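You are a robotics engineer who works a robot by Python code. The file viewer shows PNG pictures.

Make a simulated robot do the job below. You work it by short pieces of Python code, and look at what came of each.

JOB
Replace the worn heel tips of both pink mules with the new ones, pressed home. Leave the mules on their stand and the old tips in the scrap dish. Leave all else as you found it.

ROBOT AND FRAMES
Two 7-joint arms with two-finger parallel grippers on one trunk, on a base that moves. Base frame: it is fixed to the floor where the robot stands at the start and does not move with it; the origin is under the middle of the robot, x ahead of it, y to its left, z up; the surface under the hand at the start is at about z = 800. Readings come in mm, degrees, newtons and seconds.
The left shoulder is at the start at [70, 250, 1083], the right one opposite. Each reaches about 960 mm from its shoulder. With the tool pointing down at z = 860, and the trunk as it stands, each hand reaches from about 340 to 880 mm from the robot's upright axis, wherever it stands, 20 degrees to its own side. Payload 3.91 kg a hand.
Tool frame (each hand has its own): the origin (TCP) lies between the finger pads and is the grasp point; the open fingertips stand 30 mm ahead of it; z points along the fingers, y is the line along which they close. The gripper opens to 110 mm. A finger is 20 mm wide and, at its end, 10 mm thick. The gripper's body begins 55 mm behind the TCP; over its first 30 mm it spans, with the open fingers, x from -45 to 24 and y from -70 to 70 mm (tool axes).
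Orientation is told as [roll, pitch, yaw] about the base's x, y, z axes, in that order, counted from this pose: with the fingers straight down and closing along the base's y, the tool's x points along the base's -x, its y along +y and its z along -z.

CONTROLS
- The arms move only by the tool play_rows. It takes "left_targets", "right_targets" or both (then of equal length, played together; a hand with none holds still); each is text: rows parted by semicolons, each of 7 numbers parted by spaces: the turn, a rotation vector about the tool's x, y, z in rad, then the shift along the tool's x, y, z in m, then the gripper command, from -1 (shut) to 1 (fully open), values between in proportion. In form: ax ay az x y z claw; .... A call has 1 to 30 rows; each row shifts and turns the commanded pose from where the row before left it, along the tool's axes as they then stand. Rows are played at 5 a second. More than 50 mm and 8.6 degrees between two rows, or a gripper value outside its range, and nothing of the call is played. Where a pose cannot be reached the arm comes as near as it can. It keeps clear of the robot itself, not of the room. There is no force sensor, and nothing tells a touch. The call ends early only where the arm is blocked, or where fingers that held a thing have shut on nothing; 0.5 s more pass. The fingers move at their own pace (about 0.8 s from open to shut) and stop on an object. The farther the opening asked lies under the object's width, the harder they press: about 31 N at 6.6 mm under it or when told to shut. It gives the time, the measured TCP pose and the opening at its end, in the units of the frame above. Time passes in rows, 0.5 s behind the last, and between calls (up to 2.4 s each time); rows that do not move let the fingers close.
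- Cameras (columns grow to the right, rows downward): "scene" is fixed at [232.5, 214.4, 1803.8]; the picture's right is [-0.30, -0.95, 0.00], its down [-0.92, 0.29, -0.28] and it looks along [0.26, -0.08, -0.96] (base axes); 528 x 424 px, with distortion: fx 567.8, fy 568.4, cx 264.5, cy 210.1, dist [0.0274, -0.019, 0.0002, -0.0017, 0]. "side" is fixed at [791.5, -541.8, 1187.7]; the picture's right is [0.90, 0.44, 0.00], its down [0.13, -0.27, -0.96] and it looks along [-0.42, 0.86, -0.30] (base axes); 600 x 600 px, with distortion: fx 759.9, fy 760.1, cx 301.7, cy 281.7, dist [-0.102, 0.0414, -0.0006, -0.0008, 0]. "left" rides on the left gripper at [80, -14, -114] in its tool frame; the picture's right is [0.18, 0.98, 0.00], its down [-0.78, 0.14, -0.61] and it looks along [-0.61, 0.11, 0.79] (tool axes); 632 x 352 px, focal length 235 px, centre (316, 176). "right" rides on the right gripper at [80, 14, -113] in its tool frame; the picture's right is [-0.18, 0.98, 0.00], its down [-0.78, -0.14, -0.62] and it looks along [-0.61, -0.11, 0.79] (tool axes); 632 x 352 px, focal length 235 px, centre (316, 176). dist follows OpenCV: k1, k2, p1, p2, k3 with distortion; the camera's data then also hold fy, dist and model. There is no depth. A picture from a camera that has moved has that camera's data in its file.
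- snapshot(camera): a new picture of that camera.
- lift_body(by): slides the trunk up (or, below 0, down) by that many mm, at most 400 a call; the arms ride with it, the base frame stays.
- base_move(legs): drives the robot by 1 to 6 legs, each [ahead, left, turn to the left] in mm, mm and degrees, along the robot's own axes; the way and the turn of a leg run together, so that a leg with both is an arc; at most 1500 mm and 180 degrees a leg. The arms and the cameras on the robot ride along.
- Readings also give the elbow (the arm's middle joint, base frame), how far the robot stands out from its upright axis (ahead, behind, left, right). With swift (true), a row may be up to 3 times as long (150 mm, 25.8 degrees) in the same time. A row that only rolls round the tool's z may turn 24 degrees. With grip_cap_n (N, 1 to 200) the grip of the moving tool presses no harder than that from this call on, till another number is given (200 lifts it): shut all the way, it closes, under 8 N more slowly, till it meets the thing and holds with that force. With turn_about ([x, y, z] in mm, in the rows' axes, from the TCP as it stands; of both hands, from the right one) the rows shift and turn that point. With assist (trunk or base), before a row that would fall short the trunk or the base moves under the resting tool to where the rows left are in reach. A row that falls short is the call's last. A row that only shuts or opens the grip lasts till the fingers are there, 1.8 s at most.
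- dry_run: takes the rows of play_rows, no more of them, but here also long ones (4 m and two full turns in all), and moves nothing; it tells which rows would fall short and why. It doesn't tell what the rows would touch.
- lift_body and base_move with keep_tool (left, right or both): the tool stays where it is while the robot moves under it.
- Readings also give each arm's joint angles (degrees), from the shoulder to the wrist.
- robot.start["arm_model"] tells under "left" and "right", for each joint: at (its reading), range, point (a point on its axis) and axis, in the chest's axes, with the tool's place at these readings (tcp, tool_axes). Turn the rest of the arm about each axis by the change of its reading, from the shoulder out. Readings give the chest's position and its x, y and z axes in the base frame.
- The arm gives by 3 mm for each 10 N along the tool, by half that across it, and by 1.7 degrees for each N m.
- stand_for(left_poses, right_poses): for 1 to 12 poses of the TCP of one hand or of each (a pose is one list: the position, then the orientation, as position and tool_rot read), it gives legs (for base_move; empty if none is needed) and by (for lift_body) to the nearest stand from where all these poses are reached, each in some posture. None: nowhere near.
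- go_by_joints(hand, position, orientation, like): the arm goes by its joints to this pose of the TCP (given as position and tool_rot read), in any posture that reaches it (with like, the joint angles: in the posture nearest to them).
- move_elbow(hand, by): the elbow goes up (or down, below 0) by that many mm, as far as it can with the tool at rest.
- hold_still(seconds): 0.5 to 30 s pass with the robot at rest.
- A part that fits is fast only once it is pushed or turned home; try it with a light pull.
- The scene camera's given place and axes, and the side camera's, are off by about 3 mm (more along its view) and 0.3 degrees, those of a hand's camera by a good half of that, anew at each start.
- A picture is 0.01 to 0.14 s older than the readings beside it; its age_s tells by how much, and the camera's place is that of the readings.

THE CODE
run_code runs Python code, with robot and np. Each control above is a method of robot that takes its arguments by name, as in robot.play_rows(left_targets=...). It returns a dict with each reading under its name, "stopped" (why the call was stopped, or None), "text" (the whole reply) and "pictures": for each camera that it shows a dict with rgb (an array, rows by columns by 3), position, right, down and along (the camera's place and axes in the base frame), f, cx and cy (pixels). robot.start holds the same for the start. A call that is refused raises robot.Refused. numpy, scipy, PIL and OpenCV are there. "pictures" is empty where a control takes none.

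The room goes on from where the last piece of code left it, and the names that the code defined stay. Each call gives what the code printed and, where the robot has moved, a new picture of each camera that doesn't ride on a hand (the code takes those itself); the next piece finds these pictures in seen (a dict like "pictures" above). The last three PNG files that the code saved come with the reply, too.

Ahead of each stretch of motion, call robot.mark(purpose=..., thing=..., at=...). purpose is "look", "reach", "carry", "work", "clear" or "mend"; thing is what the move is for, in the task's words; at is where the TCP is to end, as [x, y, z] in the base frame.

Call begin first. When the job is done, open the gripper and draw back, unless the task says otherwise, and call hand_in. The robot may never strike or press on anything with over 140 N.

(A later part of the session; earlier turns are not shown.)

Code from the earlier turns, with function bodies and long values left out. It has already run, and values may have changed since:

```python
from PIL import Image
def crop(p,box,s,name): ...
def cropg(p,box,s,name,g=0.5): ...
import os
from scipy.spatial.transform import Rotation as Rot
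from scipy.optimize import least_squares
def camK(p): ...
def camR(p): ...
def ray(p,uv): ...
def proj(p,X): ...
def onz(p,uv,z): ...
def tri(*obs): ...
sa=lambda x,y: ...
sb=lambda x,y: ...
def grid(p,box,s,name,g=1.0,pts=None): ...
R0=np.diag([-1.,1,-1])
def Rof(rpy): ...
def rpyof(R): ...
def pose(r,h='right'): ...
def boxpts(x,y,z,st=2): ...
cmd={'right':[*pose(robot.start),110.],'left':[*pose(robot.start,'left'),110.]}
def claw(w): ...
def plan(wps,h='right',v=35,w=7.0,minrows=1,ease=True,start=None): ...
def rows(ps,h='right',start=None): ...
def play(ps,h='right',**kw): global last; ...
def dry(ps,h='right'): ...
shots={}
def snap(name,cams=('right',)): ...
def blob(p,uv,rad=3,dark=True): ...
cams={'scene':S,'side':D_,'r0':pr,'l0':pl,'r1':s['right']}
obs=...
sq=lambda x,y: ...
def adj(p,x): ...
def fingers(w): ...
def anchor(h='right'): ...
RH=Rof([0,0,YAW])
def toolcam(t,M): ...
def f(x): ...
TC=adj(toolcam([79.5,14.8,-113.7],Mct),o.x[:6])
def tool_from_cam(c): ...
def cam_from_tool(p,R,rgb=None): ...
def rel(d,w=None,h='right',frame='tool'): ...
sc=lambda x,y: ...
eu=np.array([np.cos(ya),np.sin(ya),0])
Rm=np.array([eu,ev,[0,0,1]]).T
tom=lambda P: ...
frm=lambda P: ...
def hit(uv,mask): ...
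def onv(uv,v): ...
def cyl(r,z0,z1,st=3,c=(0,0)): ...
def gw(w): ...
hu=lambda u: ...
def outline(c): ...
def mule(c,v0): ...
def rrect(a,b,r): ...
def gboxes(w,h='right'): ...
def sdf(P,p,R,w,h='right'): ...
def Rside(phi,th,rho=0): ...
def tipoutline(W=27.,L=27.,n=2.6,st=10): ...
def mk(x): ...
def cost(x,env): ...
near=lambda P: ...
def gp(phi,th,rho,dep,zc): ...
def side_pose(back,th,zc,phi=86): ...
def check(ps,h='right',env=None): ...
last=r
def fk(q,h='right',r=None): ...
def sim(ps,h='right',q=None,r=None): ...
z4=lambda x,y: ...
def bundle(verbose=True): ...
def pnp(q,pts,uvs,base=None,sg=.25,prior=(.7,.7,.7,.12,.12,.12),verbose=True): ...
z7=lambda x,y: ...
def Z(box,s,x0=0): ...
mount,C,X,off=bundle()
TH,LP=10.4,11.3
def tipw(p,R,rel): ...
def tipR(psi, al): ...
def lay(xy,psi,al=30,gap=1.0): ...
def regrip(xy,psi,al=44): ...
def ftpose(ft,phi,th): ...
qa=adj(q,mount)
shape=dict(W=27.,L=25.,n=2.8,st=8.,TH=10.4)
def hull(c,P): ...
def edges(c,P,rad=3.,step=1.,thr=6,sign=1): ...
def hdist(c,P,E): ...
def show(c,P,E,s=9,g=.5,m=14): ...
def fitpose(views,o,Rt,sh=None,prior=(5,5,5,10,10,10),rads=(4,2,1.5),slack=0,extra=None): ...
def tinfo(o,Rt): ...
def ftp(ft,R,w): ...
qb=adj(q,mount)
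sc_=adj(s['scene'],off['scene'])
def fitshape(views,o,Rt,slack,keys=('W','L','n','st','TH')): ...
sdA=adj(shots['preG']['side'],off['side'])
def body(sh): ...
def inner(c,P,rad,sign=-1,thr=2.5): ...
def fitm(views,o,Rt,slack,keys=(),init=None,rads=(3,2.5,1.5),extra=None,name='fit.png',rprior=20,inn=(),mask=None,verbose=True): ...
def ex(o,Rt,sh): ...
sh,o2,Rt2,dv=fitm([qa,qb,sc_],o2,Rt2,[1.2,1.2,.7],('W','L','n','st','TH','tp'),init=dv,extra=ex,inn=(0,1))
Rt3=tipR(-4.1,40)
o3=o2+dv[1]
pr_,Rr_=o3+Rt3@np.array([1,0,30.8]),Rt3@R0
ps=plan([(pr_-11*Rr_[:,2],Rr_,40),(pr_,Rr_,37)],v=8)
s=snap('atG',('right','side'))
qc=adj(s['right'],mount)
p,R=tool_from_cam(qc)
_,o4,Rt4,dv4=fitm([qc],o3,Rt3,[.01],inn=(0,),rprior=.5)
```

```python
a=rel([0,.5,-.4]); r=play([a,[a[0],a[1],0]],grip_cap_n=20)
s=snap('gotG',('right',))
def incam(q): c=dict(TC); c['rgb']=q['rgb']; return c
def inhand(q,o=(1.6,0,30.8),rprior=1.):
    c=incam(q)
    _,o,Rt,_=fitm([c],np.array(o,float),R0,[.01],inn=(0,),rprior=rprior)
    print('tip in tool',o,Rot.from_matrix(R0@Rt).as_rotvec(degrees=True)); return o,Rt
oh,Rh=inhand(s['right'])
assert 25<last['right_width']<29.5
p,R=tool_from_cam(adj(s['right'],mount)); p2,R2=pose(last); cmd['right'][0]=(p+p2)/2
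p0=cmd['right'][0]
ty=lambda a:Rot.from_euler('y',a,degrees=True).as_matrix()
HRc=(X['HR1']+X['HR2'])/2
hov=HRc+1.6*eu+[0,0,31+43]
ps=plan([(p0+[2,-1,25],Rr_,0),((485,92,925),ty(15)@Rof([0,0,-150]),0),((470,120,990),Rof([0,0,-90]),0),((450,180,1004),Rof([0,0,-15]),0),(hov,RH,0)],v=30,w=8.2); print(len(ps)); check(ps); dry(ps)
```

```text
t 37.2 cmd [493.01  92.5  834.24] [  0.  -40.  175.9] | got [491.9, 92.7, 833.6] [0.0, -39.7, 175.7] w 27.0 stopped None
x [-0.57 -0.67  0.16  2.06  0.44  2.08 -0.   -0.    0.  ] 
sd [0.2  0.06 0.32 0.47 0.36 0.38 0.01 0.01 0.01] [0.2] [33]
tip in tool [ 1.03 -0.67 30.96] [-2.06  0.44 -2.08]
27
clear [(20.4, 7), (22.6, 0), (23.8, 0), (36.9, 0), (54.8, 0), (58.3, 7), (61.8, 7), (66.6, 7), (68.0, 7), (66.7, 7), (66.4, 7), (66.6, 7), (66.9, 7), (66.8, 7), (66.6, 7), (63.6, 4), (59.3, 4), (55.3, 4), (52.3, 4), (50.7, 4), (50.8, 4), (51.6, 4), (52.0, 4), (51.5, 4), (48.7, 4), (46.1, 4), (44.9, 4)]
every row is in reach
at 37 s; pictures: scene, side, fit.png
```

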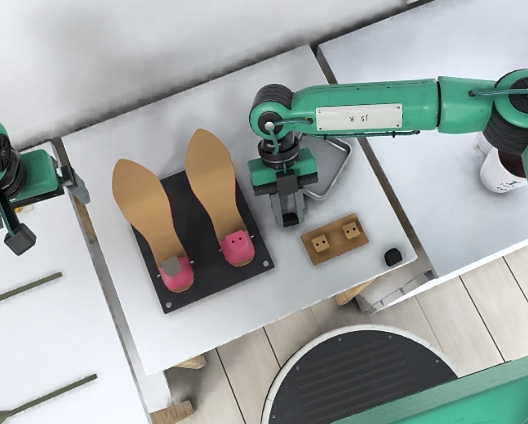

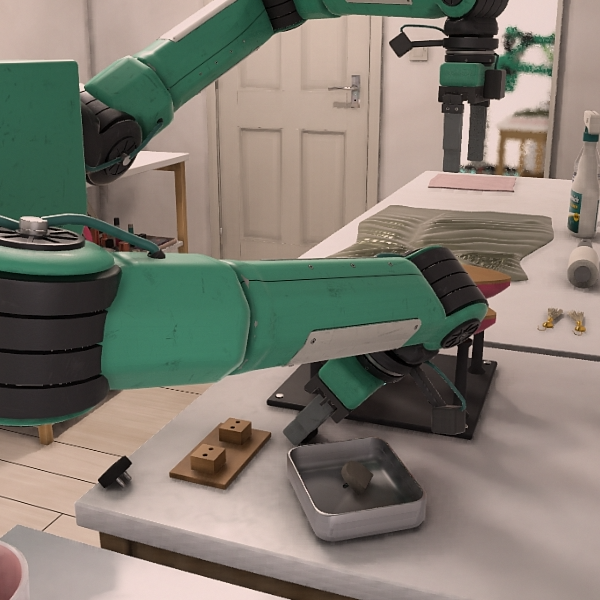

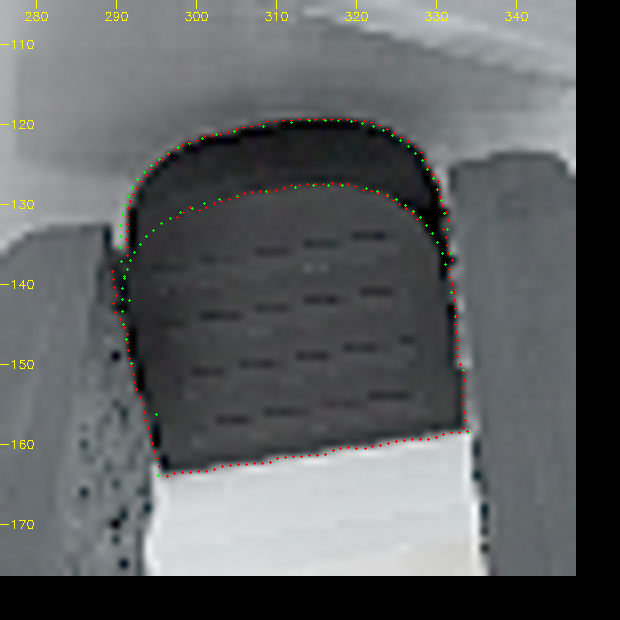

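```python
robot.mark(purpose='carry',thing='new heel tip to the right mule',at=(hov-[0,0,43]).round(0).tolist())
r=play(ps,grip_cap_n=200); print(r['right_elbow'],r['right_joint angles'])
s=snap('hovR2',('right','side','scene','left'))
grid(s['right'],(260,70,370,180),10,'a.png',.6); grid(s['side'],(290,230,350,305),14,'b.png',.6);
```

```text
t 42.9 cmd [445.99 199.23 996.94] [0.  0.  5.4] | got [442.5, 200.5, 997.5] [-0.2, -0.7, 5.4] w 26.9 stopped None
[459.1, -170.8, 1142.1] [98.1, -8.8, -82.1, 86.3, -83.1, 97.2, -89.4]
at 43 s; pictures: scene, side, a.png, b.png
```

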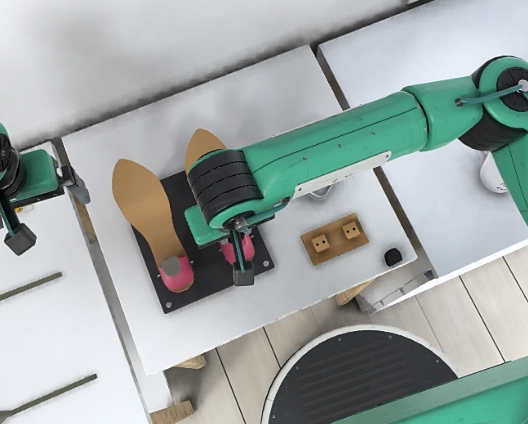

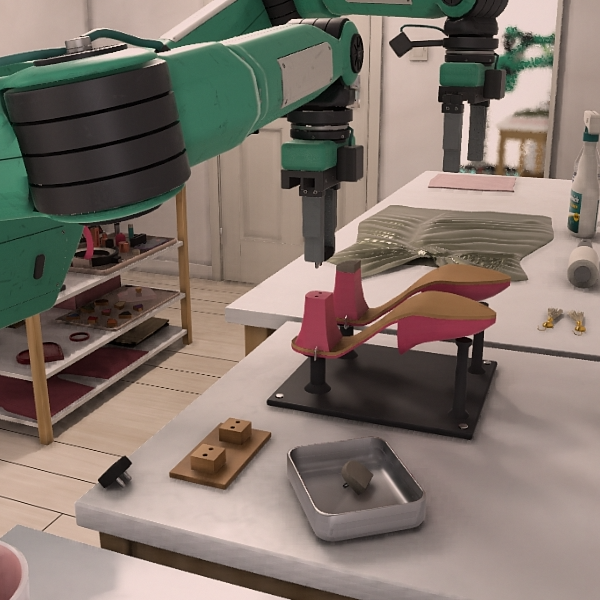

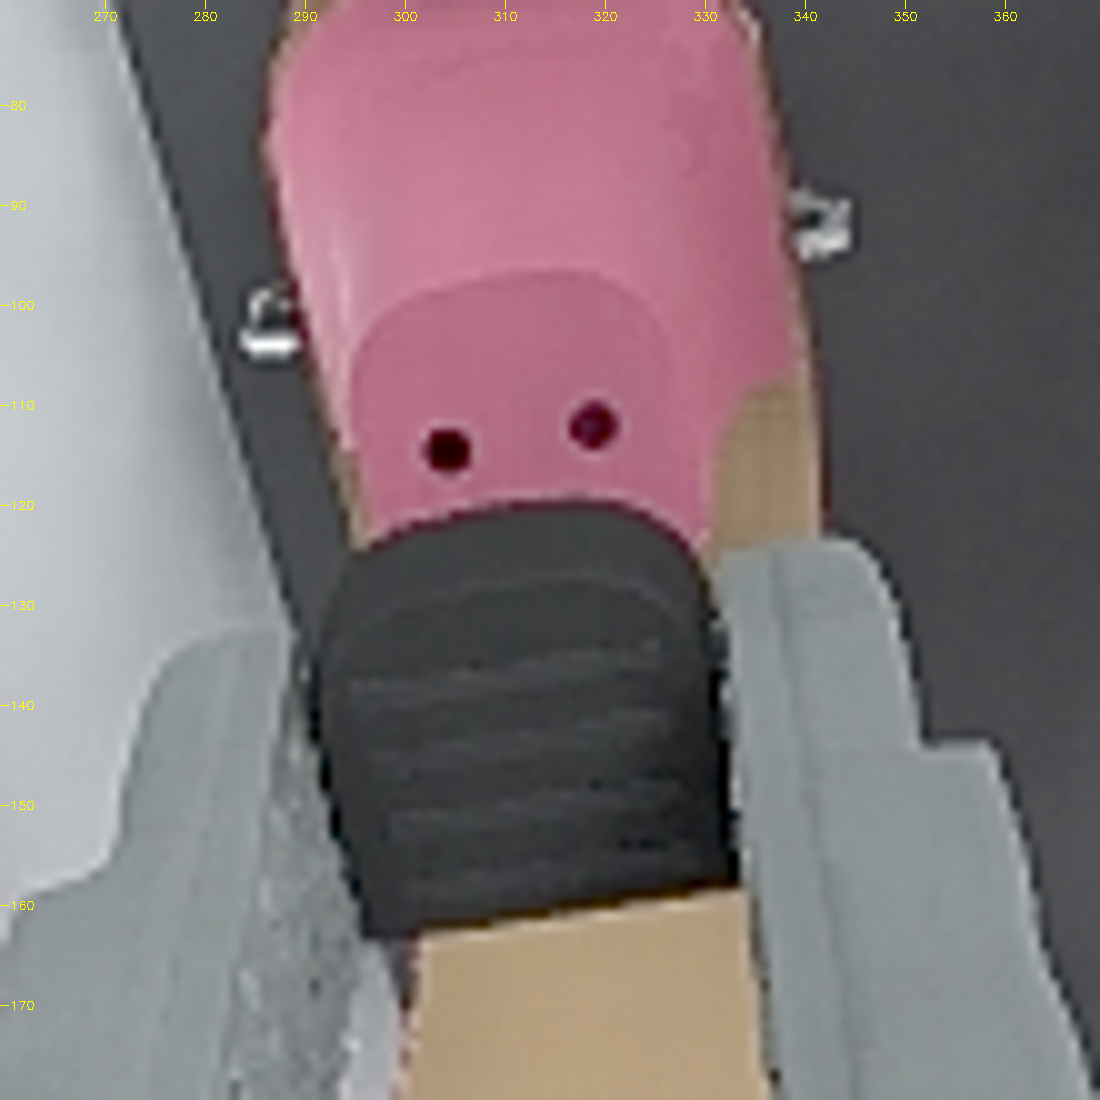

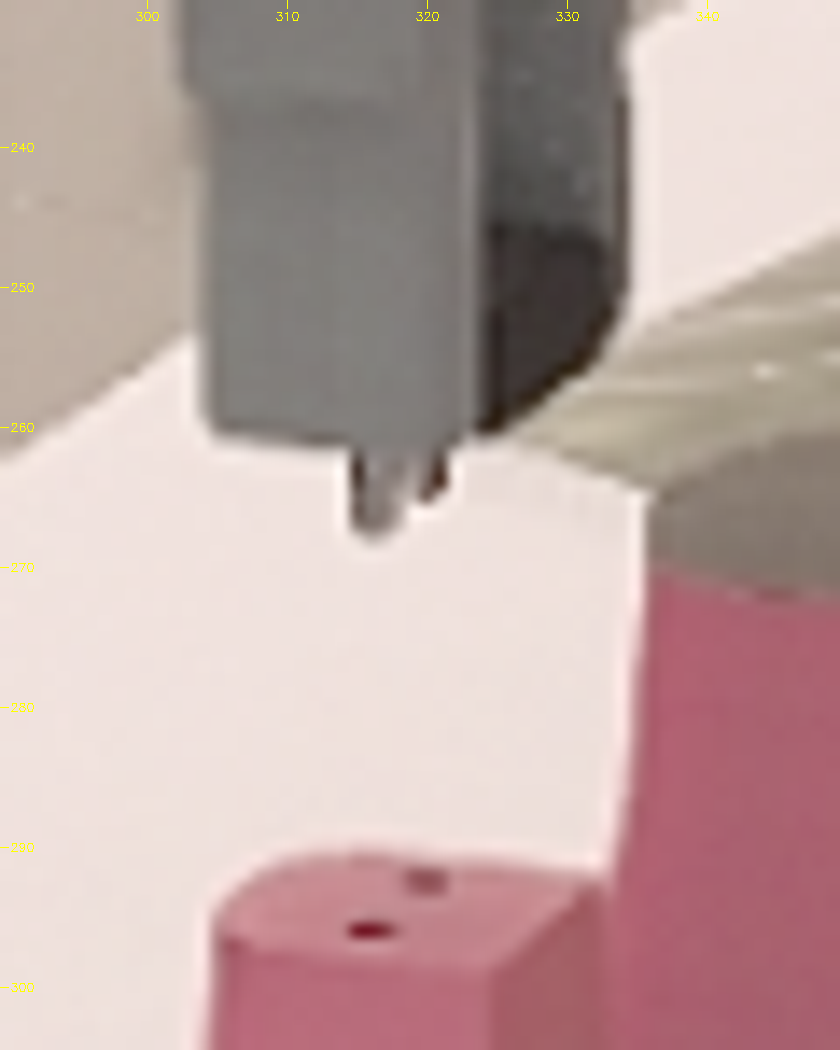

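```python
def inhand(q,o=(1.2,-.3,30.8),rprior=1.,inn=(0,)):
    c=incam(q); o=np.array(o,float)
    def mask(i,E):
        Q=np.array([onz(c,e,o[2]-5) for e in E])-o
        return (np.abs(Q[:,1])<12.2)
    _,o2,Rt,_=fitm([c],o,R0,[.01],inn=inn,rprior=rprior,mask=mask,extra=lambda a,b,c_:np.array([(a[2]-o[2])/.3]))
    print('tip in tool',o2,Rot.from_matrix(R0@Rt).as_rotvec(degrees=True)); return o2,Rt
oh,Rh=inhand(shots['gotG']['right']); os.rename('fit.png','a.png')
oh2,Rh2=inhand(s['right'],inn=())
q=s['right']; qa=adj(q,mount); cams['r7']=q
for n,rad,dk in [('s1',7,False),('s2',7,False),('h1',4,True),('h2',4,True),('h3',4,True),('h4',4,True),('HR1',4,True),('HR2',4,True)]:
    obs[n]['r7']=blob(q,proj(qa,X[n])[0],rad,dk)
obs['HR1']['side']=blob(s['side'],(316,296),3); obs['HR2']['side']=(319.9,292.5); print(obs['HR1'],obs['HR2'])
mount0=mount.copy()
mount,C,X,off=bundle()
Sa,Da=C['scene'],C['side']
p,R=tool_from_cam(C['r7']); print('tool',p,rpyof(R))
HRc=(X['HR1']+X['HR2'])/2
pins=lambda p,R,oh,Rh:(np.array([[0,-6.15,-LP],[0,6.15,-LP]])@Rh.T+oh)@R.T+p
Pn=pins(p,R,oh,Rh); print((Pn-[X['HR1'],X['HR2']])@Rm,proj(Da,Pn))
grid(adj(s['side'],off['side']),(300,240,340,305),16,'b.png',.6,np.vstack([tipw(p,R,(oh,Rh)),X['HR1'],X['HR2']]));
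```

```text
x [ 0.01  0.28 -0.17 -0.73  0.53 -0.33  0.    0.   -0.  ] 
sd [0.16 0.12 0.25 0.59 0.33 0.54 0.01 0.01 0.01] [0.09] [35]
tip in tool [ 1.21 -0.02 30.63] [0.73 0.53 0.33]
x [-0.11  0.33 -0.03 -0.25 -0.53  0.02  0.   -0.   -0.  ] 
sd [0.18 0.13 0.24 0.86 1.03 0.64 0.01 0.01 0.01] [0.11] [0]
tip in tool [ 1.09  0.03 30.77] [ 0.25 -0.53 -0.02]
{'r5': (24.571428571428573, 60.285714285714285), 'side': (np.float64(316.1184007321398), np.float64(296.25138706171714)), 'scene': (239.78125, 238.15625), 'r7': (np.float64(304.29198071866784), np.float64(114.6405346187555))} {'r5': (40.285714285714285, 40.85714285714286), 'side': (319.9, 292.5), 'scene': (232.59375, 241.21875), 'r7': (np.float64(318.9554924618835), np.float64(112.1131029783368))}
cost 61.86158796149645 mount [ 1.73 -1.15  0.69  0.28 -0.12 -0.08]
scene [-3.18 -0.87 -1.79 -0.12  0.09  0.05]
side [ 0.45 -1.04  3.64 -0.17  0.05  0.15]
r0 [-0.51 -0.68 -0.03 -0.14  0.09  0.11]
l0 [-0.82  0.42 -0.67  0.03  0.11  0.07]
r1 [-0.39  0.05 -0.17 -0.04  0.06  0.01]
r2 [-0.06  0.18  0.13  0.02 -0.09 -0.05]
r3 [ 0.11  0.02 -0.62  0.09 -0.02  0.05]
r4 [-0.02 -0.27  0.03 -0.02 -0.   -0.01]
r5 [-0.06 -0.36  0.55  0.43 -0.07  0.06]
r6 [ 0.87 -0.11  0.49 -0.02 -0.   -0.11]
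r7 [-0.01 -0.08 -0.57  0.01 -0.   -0.11]
Rfr [457.91 186.95 933.48] {'scene': [-0.4, -0.1], 'side': [-0.0, 0.1], 'r1': [-0.1, 0.2], 'r2': [0.0, -0.3]}
Rfl [455.17 213.77 933.35] {'scene': [0.3, 0.1], 'side': [0.0, -0.2], 'r1': [0.3, -0.1], 'r2': [-0.1, 0.2]}
Lfr [447.08 296.05 933.5 ] {'scene': [-0.4, -0.2], 'side': [-0.0, 0.1], 'r1': [-0.1, -0.2]}
Lfl [444.44 322.96 933.39] {'scene': [-0.2, 0.1], 'side': [-0.2, -0.1], 'r1': [-0.1, 0.1]}
s1 [415.54 158.78 809.66] {'scene': [0.4, -0.3], 'side': [0.2, -0.1], 'r1': [-0.0, -0.1], 'r2': [-0.1, -0.2], 'r3': [-0.0, -0.4], 'r7': [-0.2, 0.1]}
s2 [396.89 342.25 809.89] {'scene': [0.3, 0.1], 'r1': [0.2, 0.0], 'r2': [0.3, 0.2], 'r3': [-0.4, 0.7], 'r5': [0.3, 0.7], 'r7': [0.3, 0.1]}
s3 [606.43 360.72 809.72] {'side': [0.0, -0.1], 'l0': [-0.1, 0.0]}
s4 [624.57 178.54 809.76] {'side': [-0.0, -0.0], 'r0': [-0.1, -0.2], 'r3': [0.3, 0.1], 'r5': [-0.2, -0.2]}
h1 [418.08  62.53 820.92] {'scene': [0.1, -0.1], 'side': [-0.1, 0.0], 'r1': [-0.1, 0.1], 'r2': [0.2, -0.1], 'r4': [-0.0, -0.0], 'r7': [-0.1, 0.0]}
h2 [419.29  50.24 820.84] {'scene': [0.2, -0.0], 'side': [0.0, -0.2], 'r1': [-0.0, -0.0], 'r2': [0.1, -0.0], 'r4': [-0.0, 0.1], 'r7': [0.0, 0.0]}
h3 [423.82   3.13 820.91] {'scene': [-0.1, -0.0], 'side': [0.1, -0.1], 'r1': [-0.0, 0.0], 'r2': [-0.0, -0.2], 'r4': [0.1, 0.0], 'r6': [-0.0, 0.1], 'r7': [0.0, -0.0]}
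h4 [425.04  -9.08 820.94] {'scene': [-0.1, 0.1], 'side': [0.1, -0.1], 'r1': [-0.0, -0.0], 'r2': [0.0, -0.2], 'r4': [-0.0, -0.1], 'r6': [0.1, 0.1], 'r7': [-0.0, -0.1]}
B1 [509.37 230.57 829.98] {'side': [-0.1, 0.2], 'l0': [-0.0, -0.3], 'r3': [0.3, -0.1], 'r5': [-0.0, -0.0]}
B2 [534.1  220.16 829.93] {'side': [-0.0, -0.2], 'l0': [0.0, 0.3], 'r3': [-0.3, -0.0], 'r5': [0.1, 0.1]}
HR1 [445.32 192.8  923.03] {'r5': [0.0, 0.1], 'side': [0.2, -0.1], 'scene': [0.0, 0.0], 'r7': [0.0, -0.1]}
HR2 [444.12 205.1  922.9 ] {'r5': [-0.0, -0.2], 'side': [0.1, 0.6], 'scene': [0.1, -0.0], 'r7': [-0.1, -0.1]}
cR1 [458.19 186.74 923.01] {'r5': [-0.0, -0.0], 'side': [-0.0, 0.3]}
cR2 [454.73 215.41 922.44] {'r5': [-0.0, -0.0], 'side': [-0.0, 0.0]}
At1 [348.52 -74.82 807.  ] {'side': [-0.0, 0.0], 'scene': [-0.2, 0.1], 'r2': [-0.1, 0.1]}
Ap1 [370.28 -63.81 800.78] {'r6': [0.0, -0.0], 'side': [-0.1, -0.1]}
Ap2 [367.89 -51.23 800.61] {'r6': [-0.1, -0.2], 'side': [-0.2, 0.2], 'r2': [-0.1, 0.9]}
tool [444.67 200.46 997.74] [-0.21 -0.87  5.35]
[[-0.58  1.51 32.71]
 [-0.6   1.45 32.95]] [[316.56 267.6 ]
 [320.26 264.69]]
at 43 s; pictures: a.png, fit.png, b.png
```

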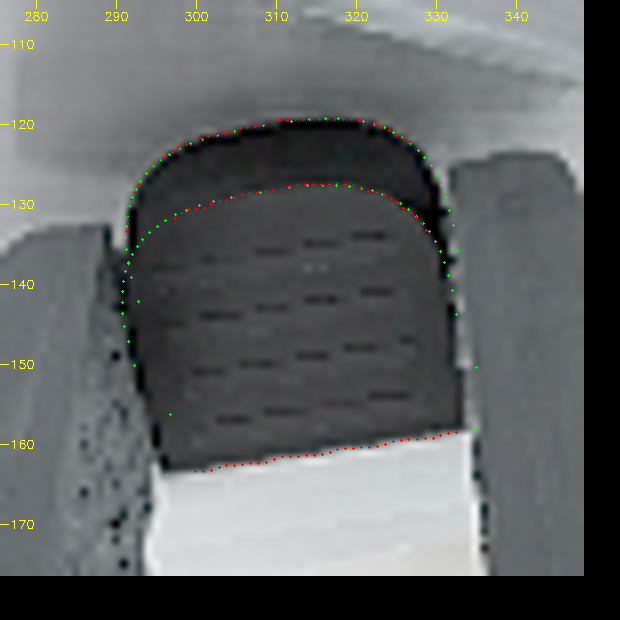

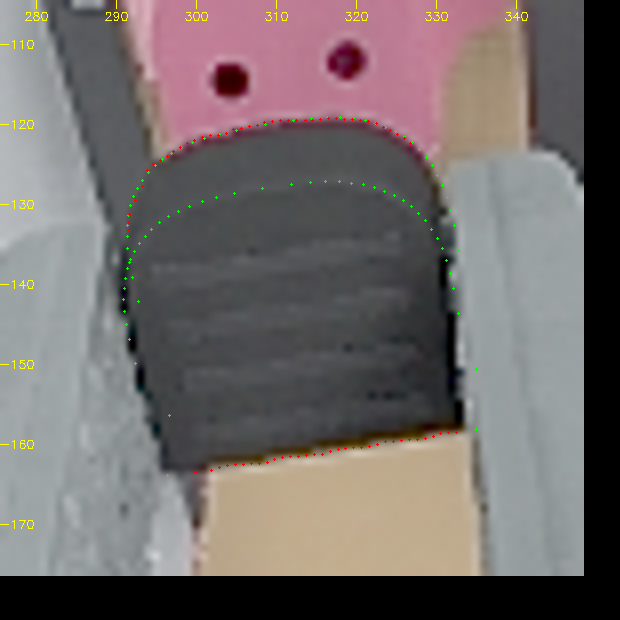

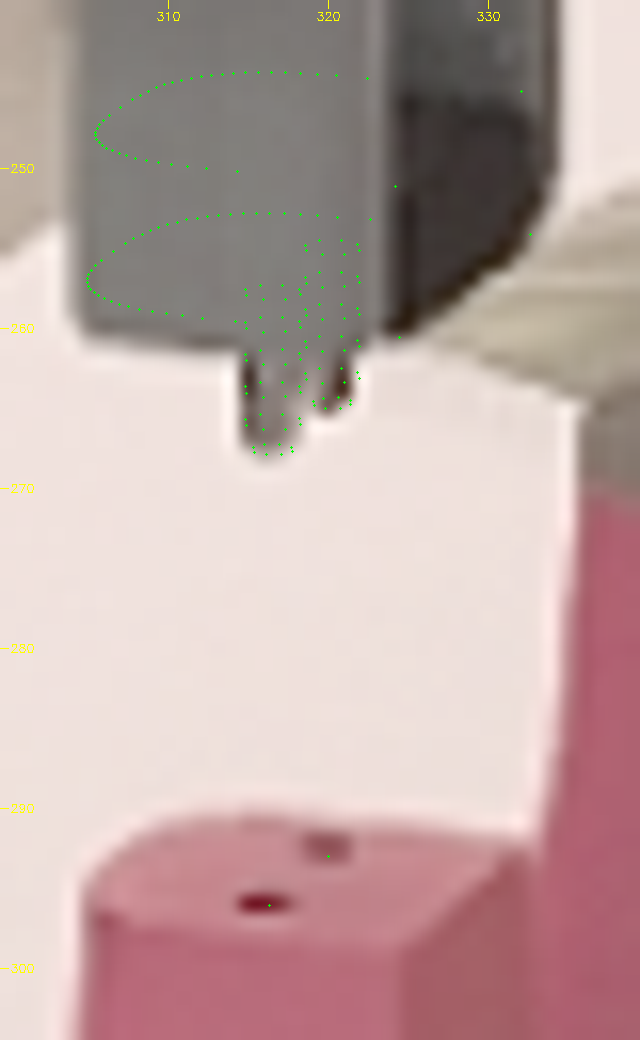

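```python
oh=np.array([1.15,0,30.7]); Rh=R0@Rot.from_rotvec([.2,.3,0],degrees=True).as_matrix()
def target(Hc,h,oh,Rh,yaw=5.55):
    Rt=Rot.from_euler('z',yaw,degrees=True).as_matrix(); R=Rt@Rh.T; return Hc+[0,0,h]-R@oh,R
cmd['right']=[p,R,0]
pt,Rt_=target(HRc,LP+2,oh,Rh)
r=play(plan([(pt+[0,0,12],Rt_,0),(pt,Rt_,0)],v=10))
def locate(q,names=('s1','s2','h1','h2','h3','h4')):
    qa=adj(q,mount); P=[];U=[]
    for n in names:
        uv=proj(qa,X[n])[0]
        if not(10<uv[0]<620 and 10<uv[1]<185): continue
        P.append(X[n]); U.append(blob(q,uv,7 if n[0]=='s' else 4,n[0]!='s'))
    return pnp(q,np.array(P),np.array(U))
s=snap('nearR',('right','side')); c=locate(s['right']); p,R=tool_from_cam(c); print('tool',p,rpyof(R))
Pn=pins(p,R,oh,Rh); print((Pn-[X['HR1'],X['HR2']])@Rm,proj(Da,Pn))
heel=lambda Hc:body(shape)[:43]@Rot.from_euler('z',5.55,degrees=True).as_matrix().T+Hc
Image.fromarray(np.hstack([grid(c,(280,95,345,145),12,None,.7,heel(HRc)),grid(C['r7'],(280,85,345,135),12,None,.7,heel(HRc))])).save('a.png')
Image.fromarray(np.hstack([grid(s['side'],(300,270,340,305),18,None,.6),grid(shots['pullR']['side'],(300,270,340,305),18,None,.6)])).save('b.png')
```

```text
t 44.2 cmd [445.69 199.15 966.97] [-0.2  -0.3   5.55] | got [446.7, 197.8, 965.3] [-0.3, 0.1, 5.8] w 26.9 stopped None
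pnp [ 0.33  0.31 -1.07 -0.02 -0.04 -0.05] res [[-0.1, 0.2], [0.1, -0.1], [0.0, -0.0], [-0.0, 0.1], [0.0, -0.1], [-0.1, -0.0]]
tool [445.8  198.46 966.47] [-0.17 -0.3   5.69]
[[ 0.06 -0.65  1.43]
 [ 0.03 -0.71  1.57]] [[316.21 295.07]
 [319.88 291.92]]
at 44 s; pictures: scene, side, a.png, b.png
```

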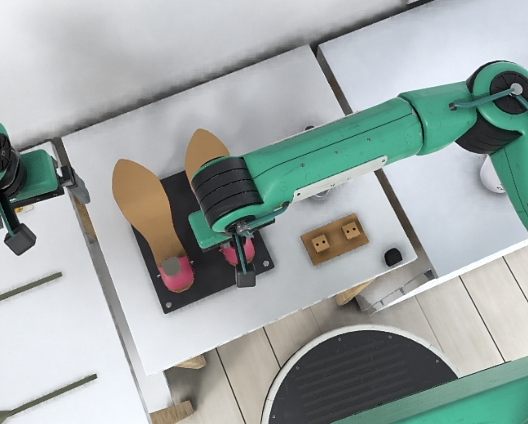

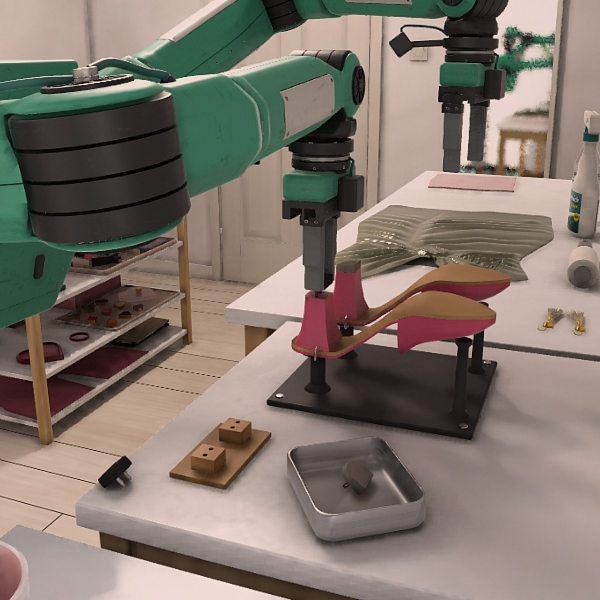

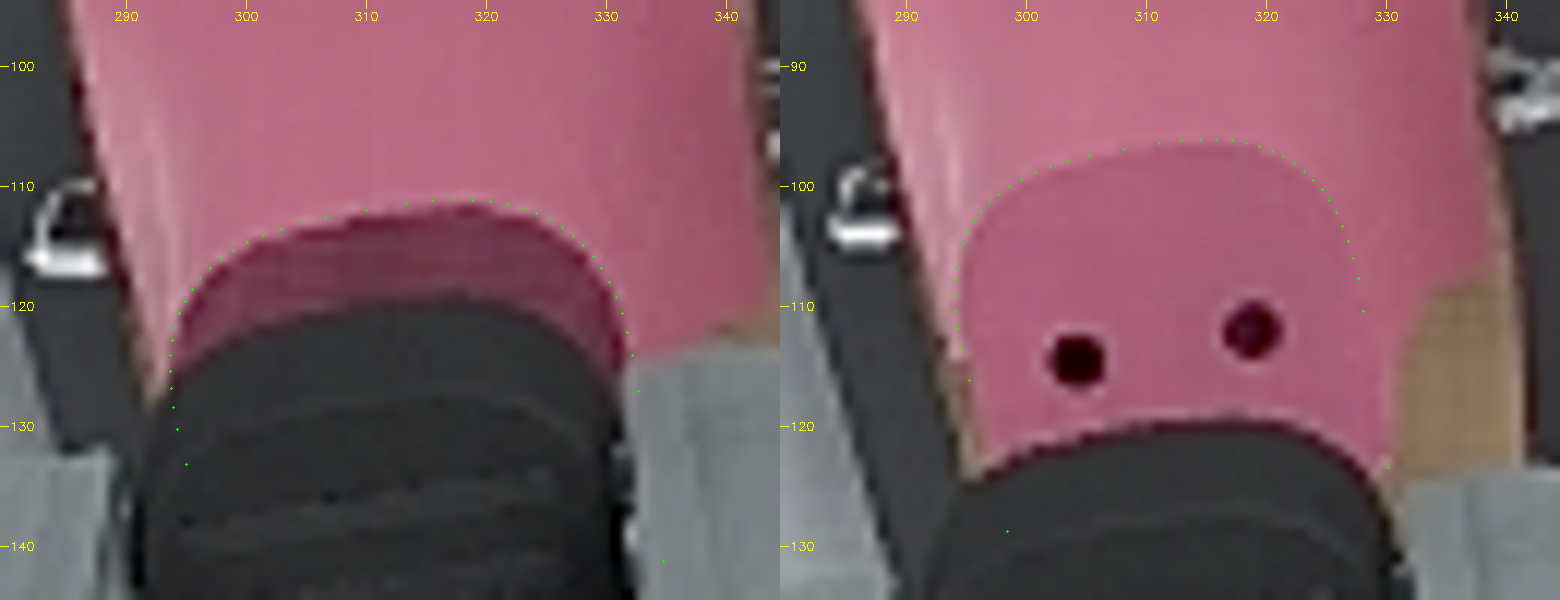

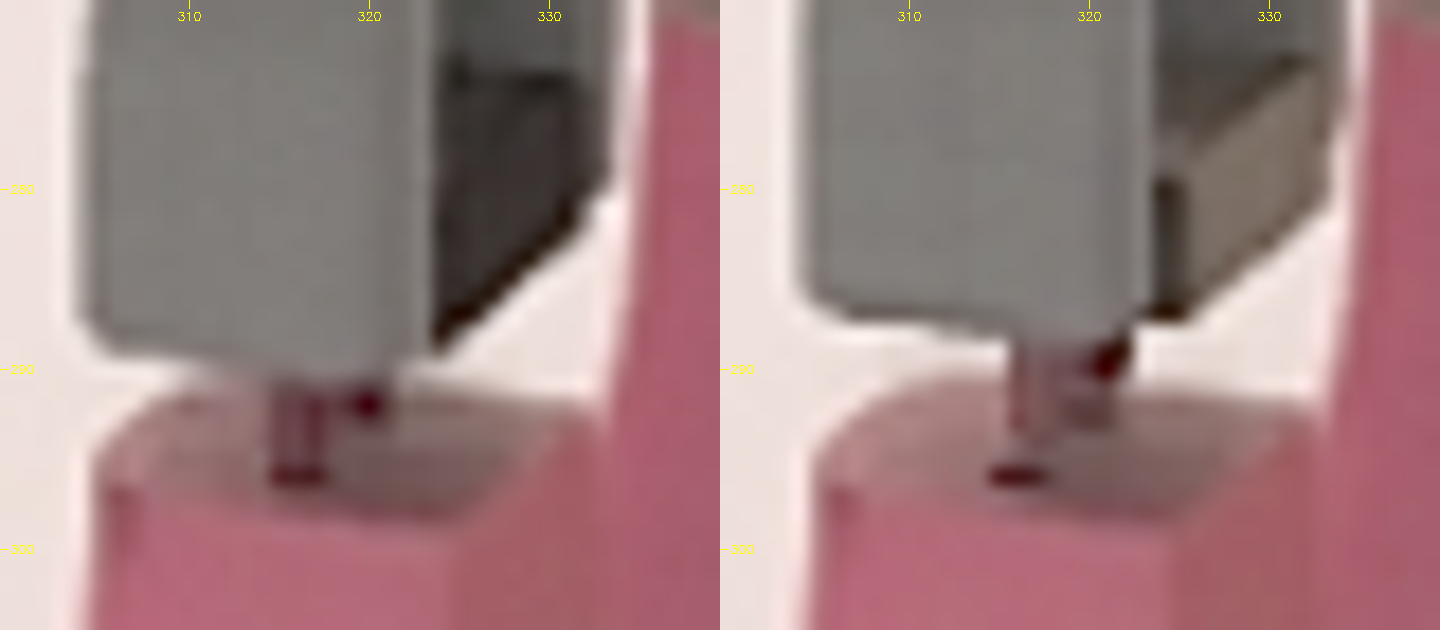

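```python
robot.mark(purpose='work',thing='new heel tip into the right mule',at=target(HRc,0,oh,Rh)[0].round(0).tolist())
cmd['right'][0]=p
a=p+Rm@np.array([-.15,.68,-.3]); Rc=cmd['right'][1]
r=play([[a,Rc,0],[a-[0,0,1],Rc,0],[a-[0,0,2.4],Rc,0],[a-[0,0,4],Rc,0],[a-[0,0,6],Rc,0]])
def status(name,Hc):
    s=snap(name,('right','side')); c=locate(s['right']); p,R=tool_from_cam(c); print('tool',p,rpyof(R))
    o,Rt=inhand(s['right'],inn=()); print('tip origin rel. heel',(p+R@o-Hc)@Rm)
    u,v=proj(Da,Hc)[0].astype(int)
    Image.fromarray(np.hstack([grid(c,(275,95,355,175),9,None,.7,heel(Hc)),grid(s['side'],(u-20,v-26,u+20,v+14),18,None,.6)])).save('a.png')
    return s,p,R,o
s,p,R,o=status('inR1',HRc)
```

```text
t 45.5 cmd [445.59 199.12 960.17] [-0.2  -0.3   5.55] | got [446.3, 198.7, 961.2] [-0.2, 0.0, 5.8] w 26.9 stopped None
pnp [ 0.26  0.13 -0.8  -0.04 -0.05 -0.1 ] res [[-0.1, 0.1], [0.2, 0.0], [0.0, 0.0], [0.0, -0.0], [-0.1, -0.0], [0.1, -0.1]]
tool [445.68 199.04 962.69] [-0.06 -0.29  5.74]
x [ 0.01  0.16 -0.21 -0.09 -0.57 -0.01 -0.    0.   -0.  ] 
sd [0.2  0.13 0.28 0.85 1.08 0.63 0.01 0.01 0.01] [0.09] [0]
tip in tool [ 1.21 -0.14 30.59] [ 0.09 -0.57  0.01]
tip origin rel. heel [-0.09 -0.18  9.14]
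at 46 s; pictures: scene, side, fit.png, a.png
```

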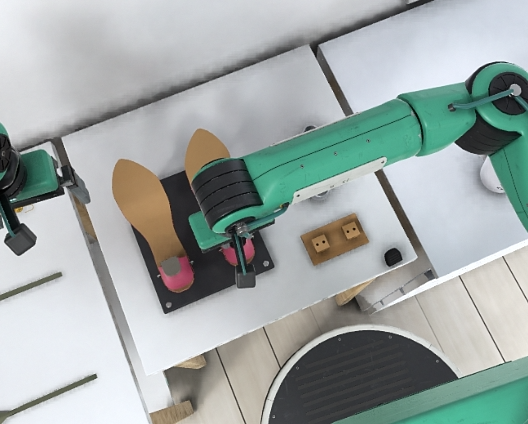

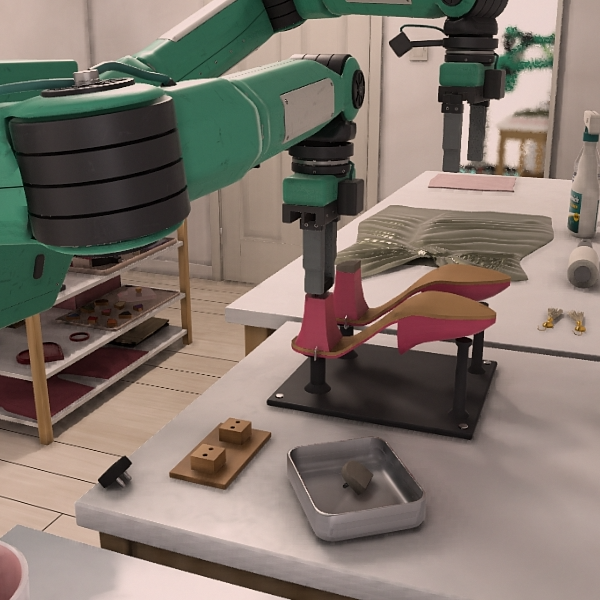

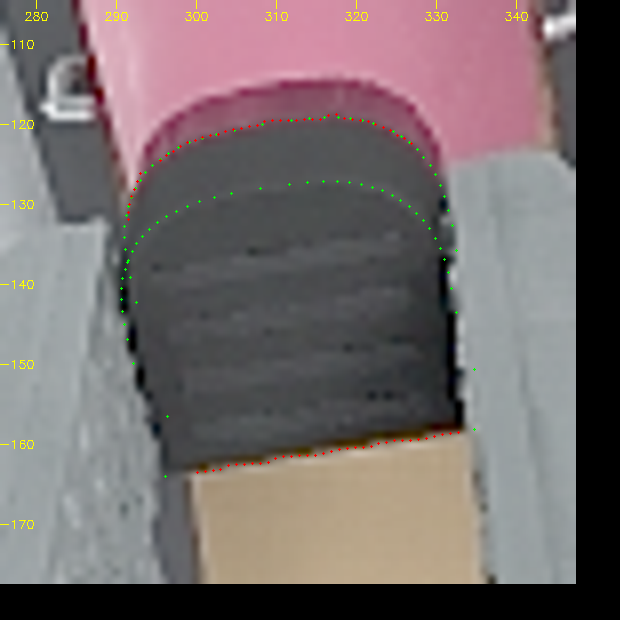

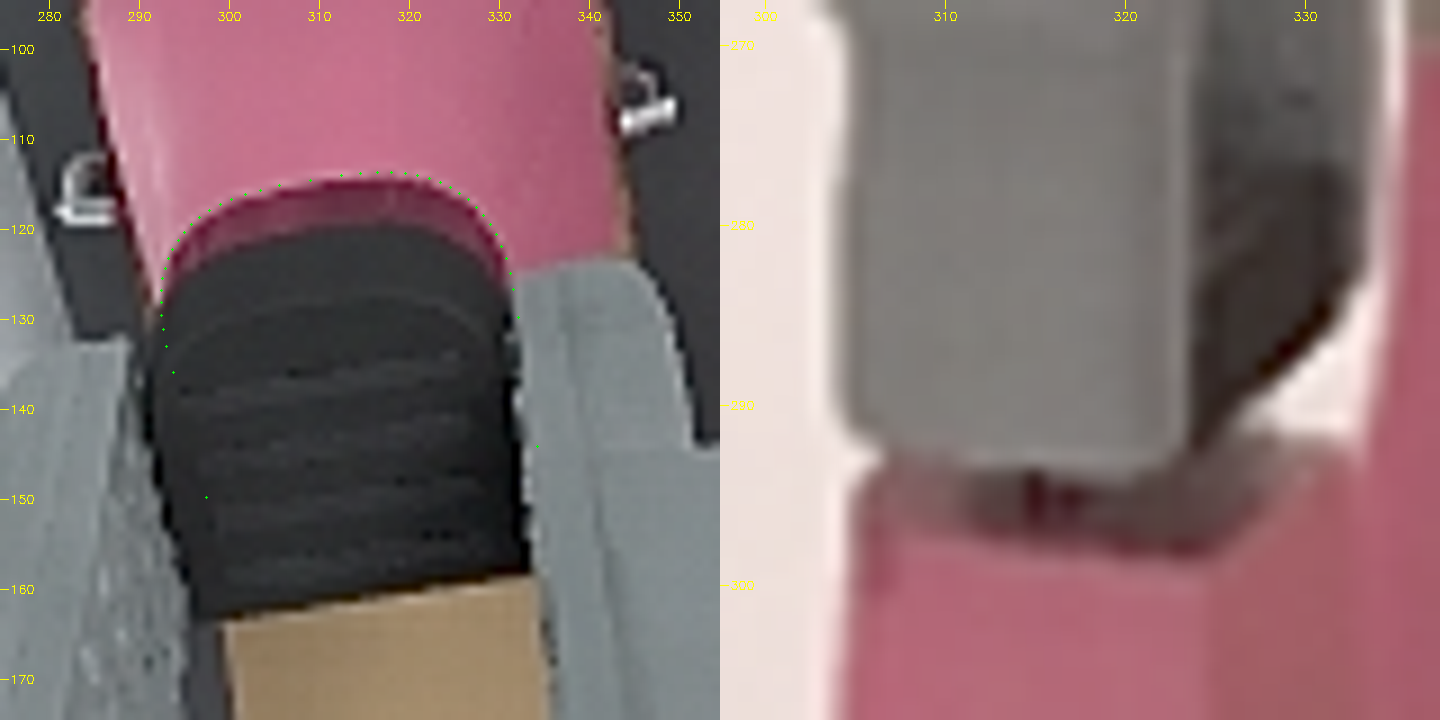

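```python
r=play(plan([rel([0,0,-7],frame='base')],v=1.8,ease=False))
s,p,R,o=status('inR2',HRc)
```

```text
t 46.6 cmd [445.59 199.12 953.17] [-0.2  -0.3   5.55] | got [445.7, 198.9, 957.8] [-0.1, -0.3, 5.7] w 26.9 stopped None
pnp [ 0.54  0.26  0.17  0.02 -0.08 -0.12] res [[-0.2, -0.4], [0.1, 0.2], [0.0, 0.0], [0.1, 0.0], [0.2, 0.1], [-0.2, -0.0]]
tool [445.46 199.37 959.18] [-0.09 -0.47  5.61]
x [ 4.05  1.48 -6.43 -0.81 -3.54 -0.03 -0.   -0.   -0.  ] 
sd [0.63 0.31 0.5  1.12 5.27 0.72 0.01 0.01 0.01] [0.2] [0]
tip in tool [ 5.25  1.18 24.37] [ 0.81 -3.54  0.03]
tip origin rel. heel [-4.26  1.47 11.8 ]
at 47 s; pictures: scene, side, fit.png, a.png
```

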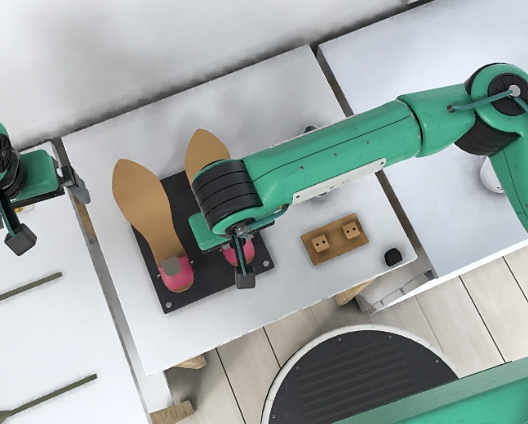

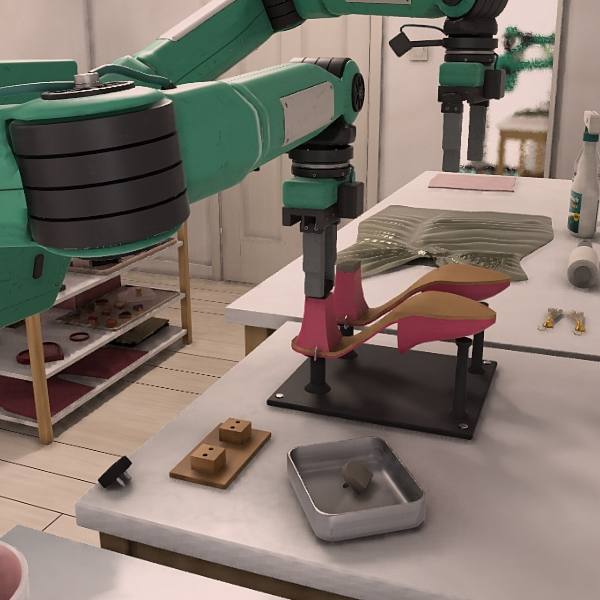

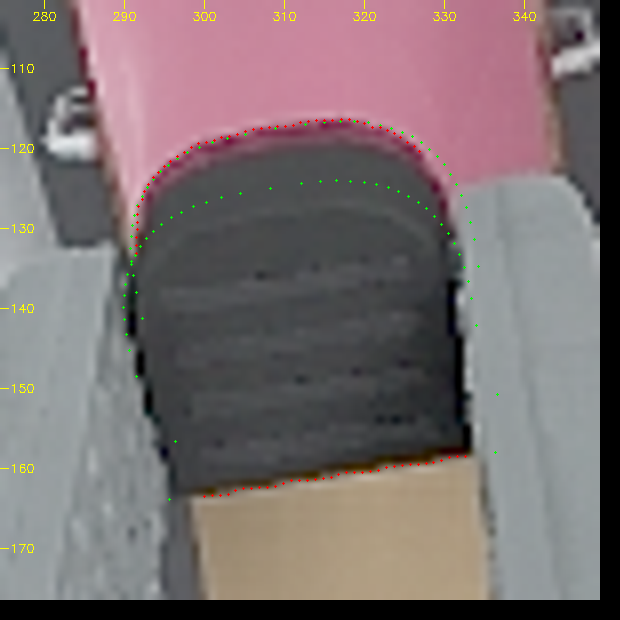

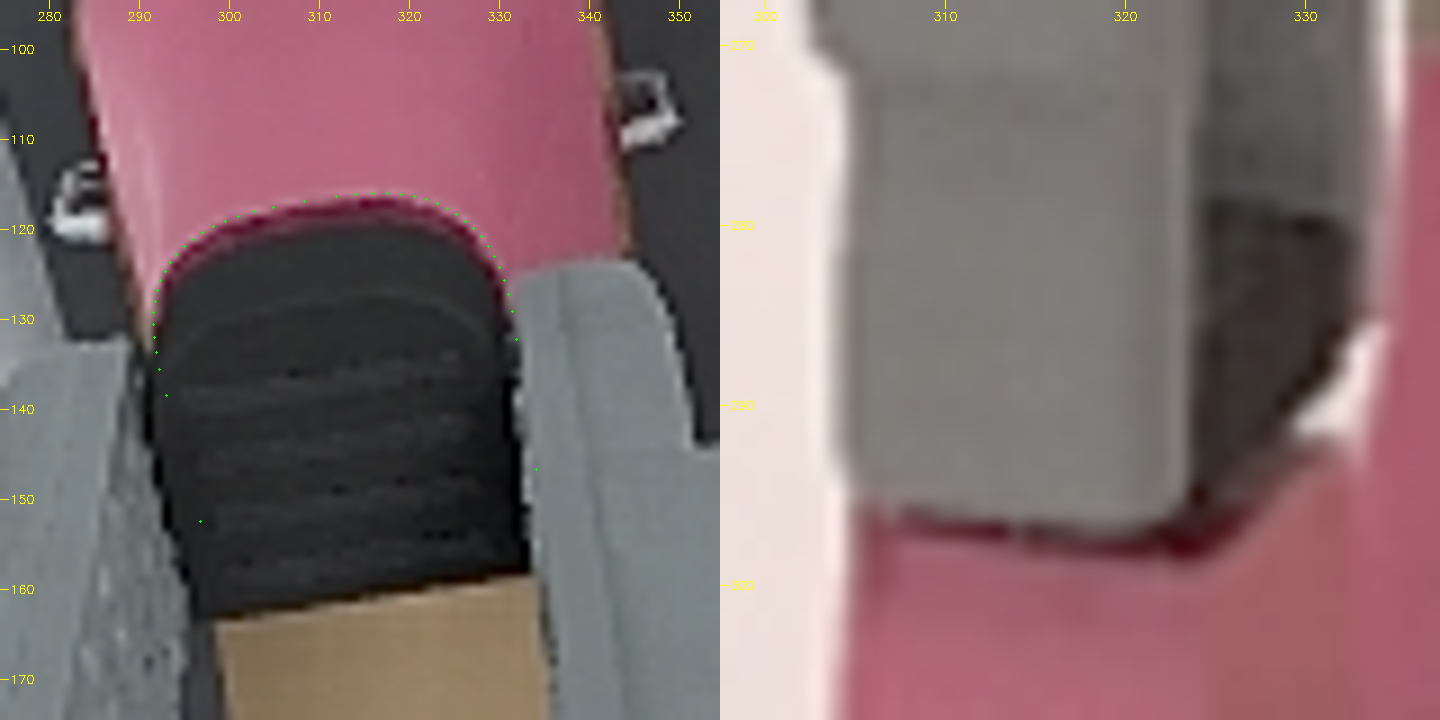

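```python
def status(name,Hc,names=('s1','s2','h1','h2','h3','h4')):
    s=snap(name,('right','side')); c=locate(s['right'],names); p,R=tool_from_cam(c); print('tool',p,rpyof(R),'tip origin rel. heel (if not slipped)',(p+R@oh-Hc)@Rm)
    u,v=proj(Da,Hc)[0].astype(int)
    Image.fromarray(np.hstack([grid(c,(275,95,355,175),9,None,.7,tipw(p,R,(oh,Rh))[:86]),grid(s['side'],(u-20,v-26,u+20,v+14),18,None,.6)])).save('a.png')
    return s,p,R
r=play(plan([rel([0,0,-12],frame='base')],v=2.5,ease=False))
s,p,R=status('inR3',HRc)
```

```text
t 47.7 cmd [445.59 199.12 941.17] [-0.2  -0.3   5.55] | got [445.3, 198.1, 954.8] [0.1, -0.5, 5.7] w 26.9 stopped None
pnp [-0.26  0.26 -0.84 -0.01  0.1  -0.  ] res [[0.0, -0.1], [0.0, 0.1], [-0.0, 0.0], [-0.1, -0.0], [-0.1, -0.0], [0.0, 0.1]]
tool [445.34 199.43 954.59] [-0.08 -0.77  5.56] tip origin rel. heel (if not slipped) [-0.08  0.37  0.91]
at 48 s; pictures: scene, side, a.png
```

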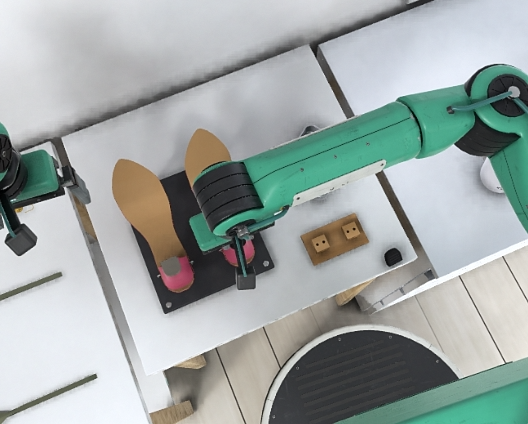

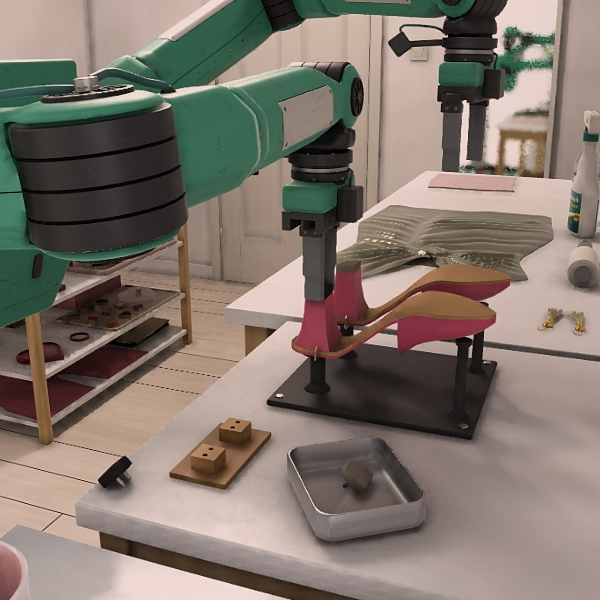

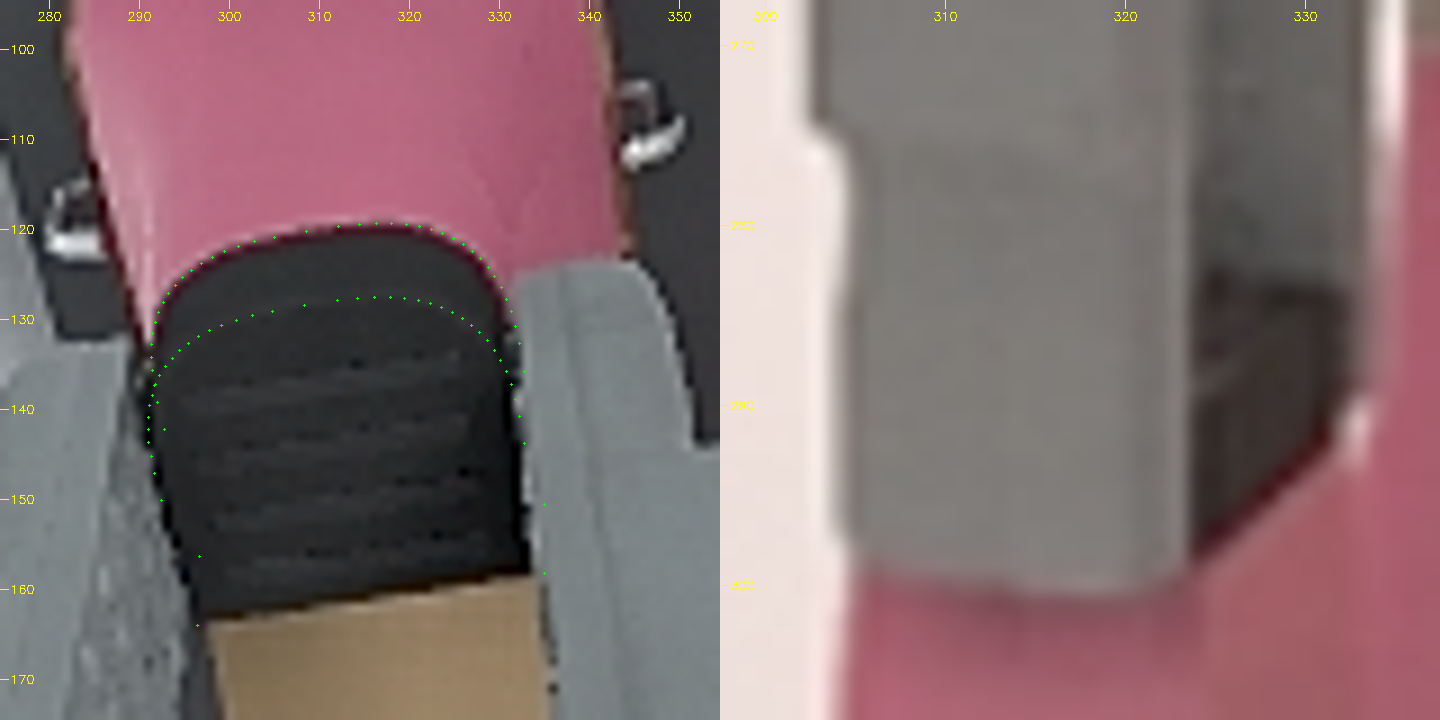

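```python
r=play(plan([rel([0,0,-4.5],frame='base')],v=2.3,ease=False))
s,p,R=status('inR4',HRc)
Image.fromarray(np.hstack([grid(shots[k]['right'],(285,110,340,140),11,None,.7) for k in ('inR3','inR4','closedR')])).save('b.png')
```

```text
t 48.4 cmd [445.59 199.12 936.67] [-0.2  -0.3   5.55] | got [446.3, 199.0, 953.4] [0.2, -0.6, 5.7] w 27.0 stopped None
pnp [ 0.18  0.98 -0.57  0.07 -0.02  0.01] res [[0.0, 0.1], [0.1, -0.0], [-0.0, 0.0], [-0.0, 0.1], [-0.1, -0.1], [0.0, -0.0]]
tool [444.93 199.55 954.32] [ 0.15 -1.16  5.64] tip origin rel. heel (if not slipped) [-0.26  0.65  0.64]
at 48 s; pictures: scene, side, a.png, b.png
```

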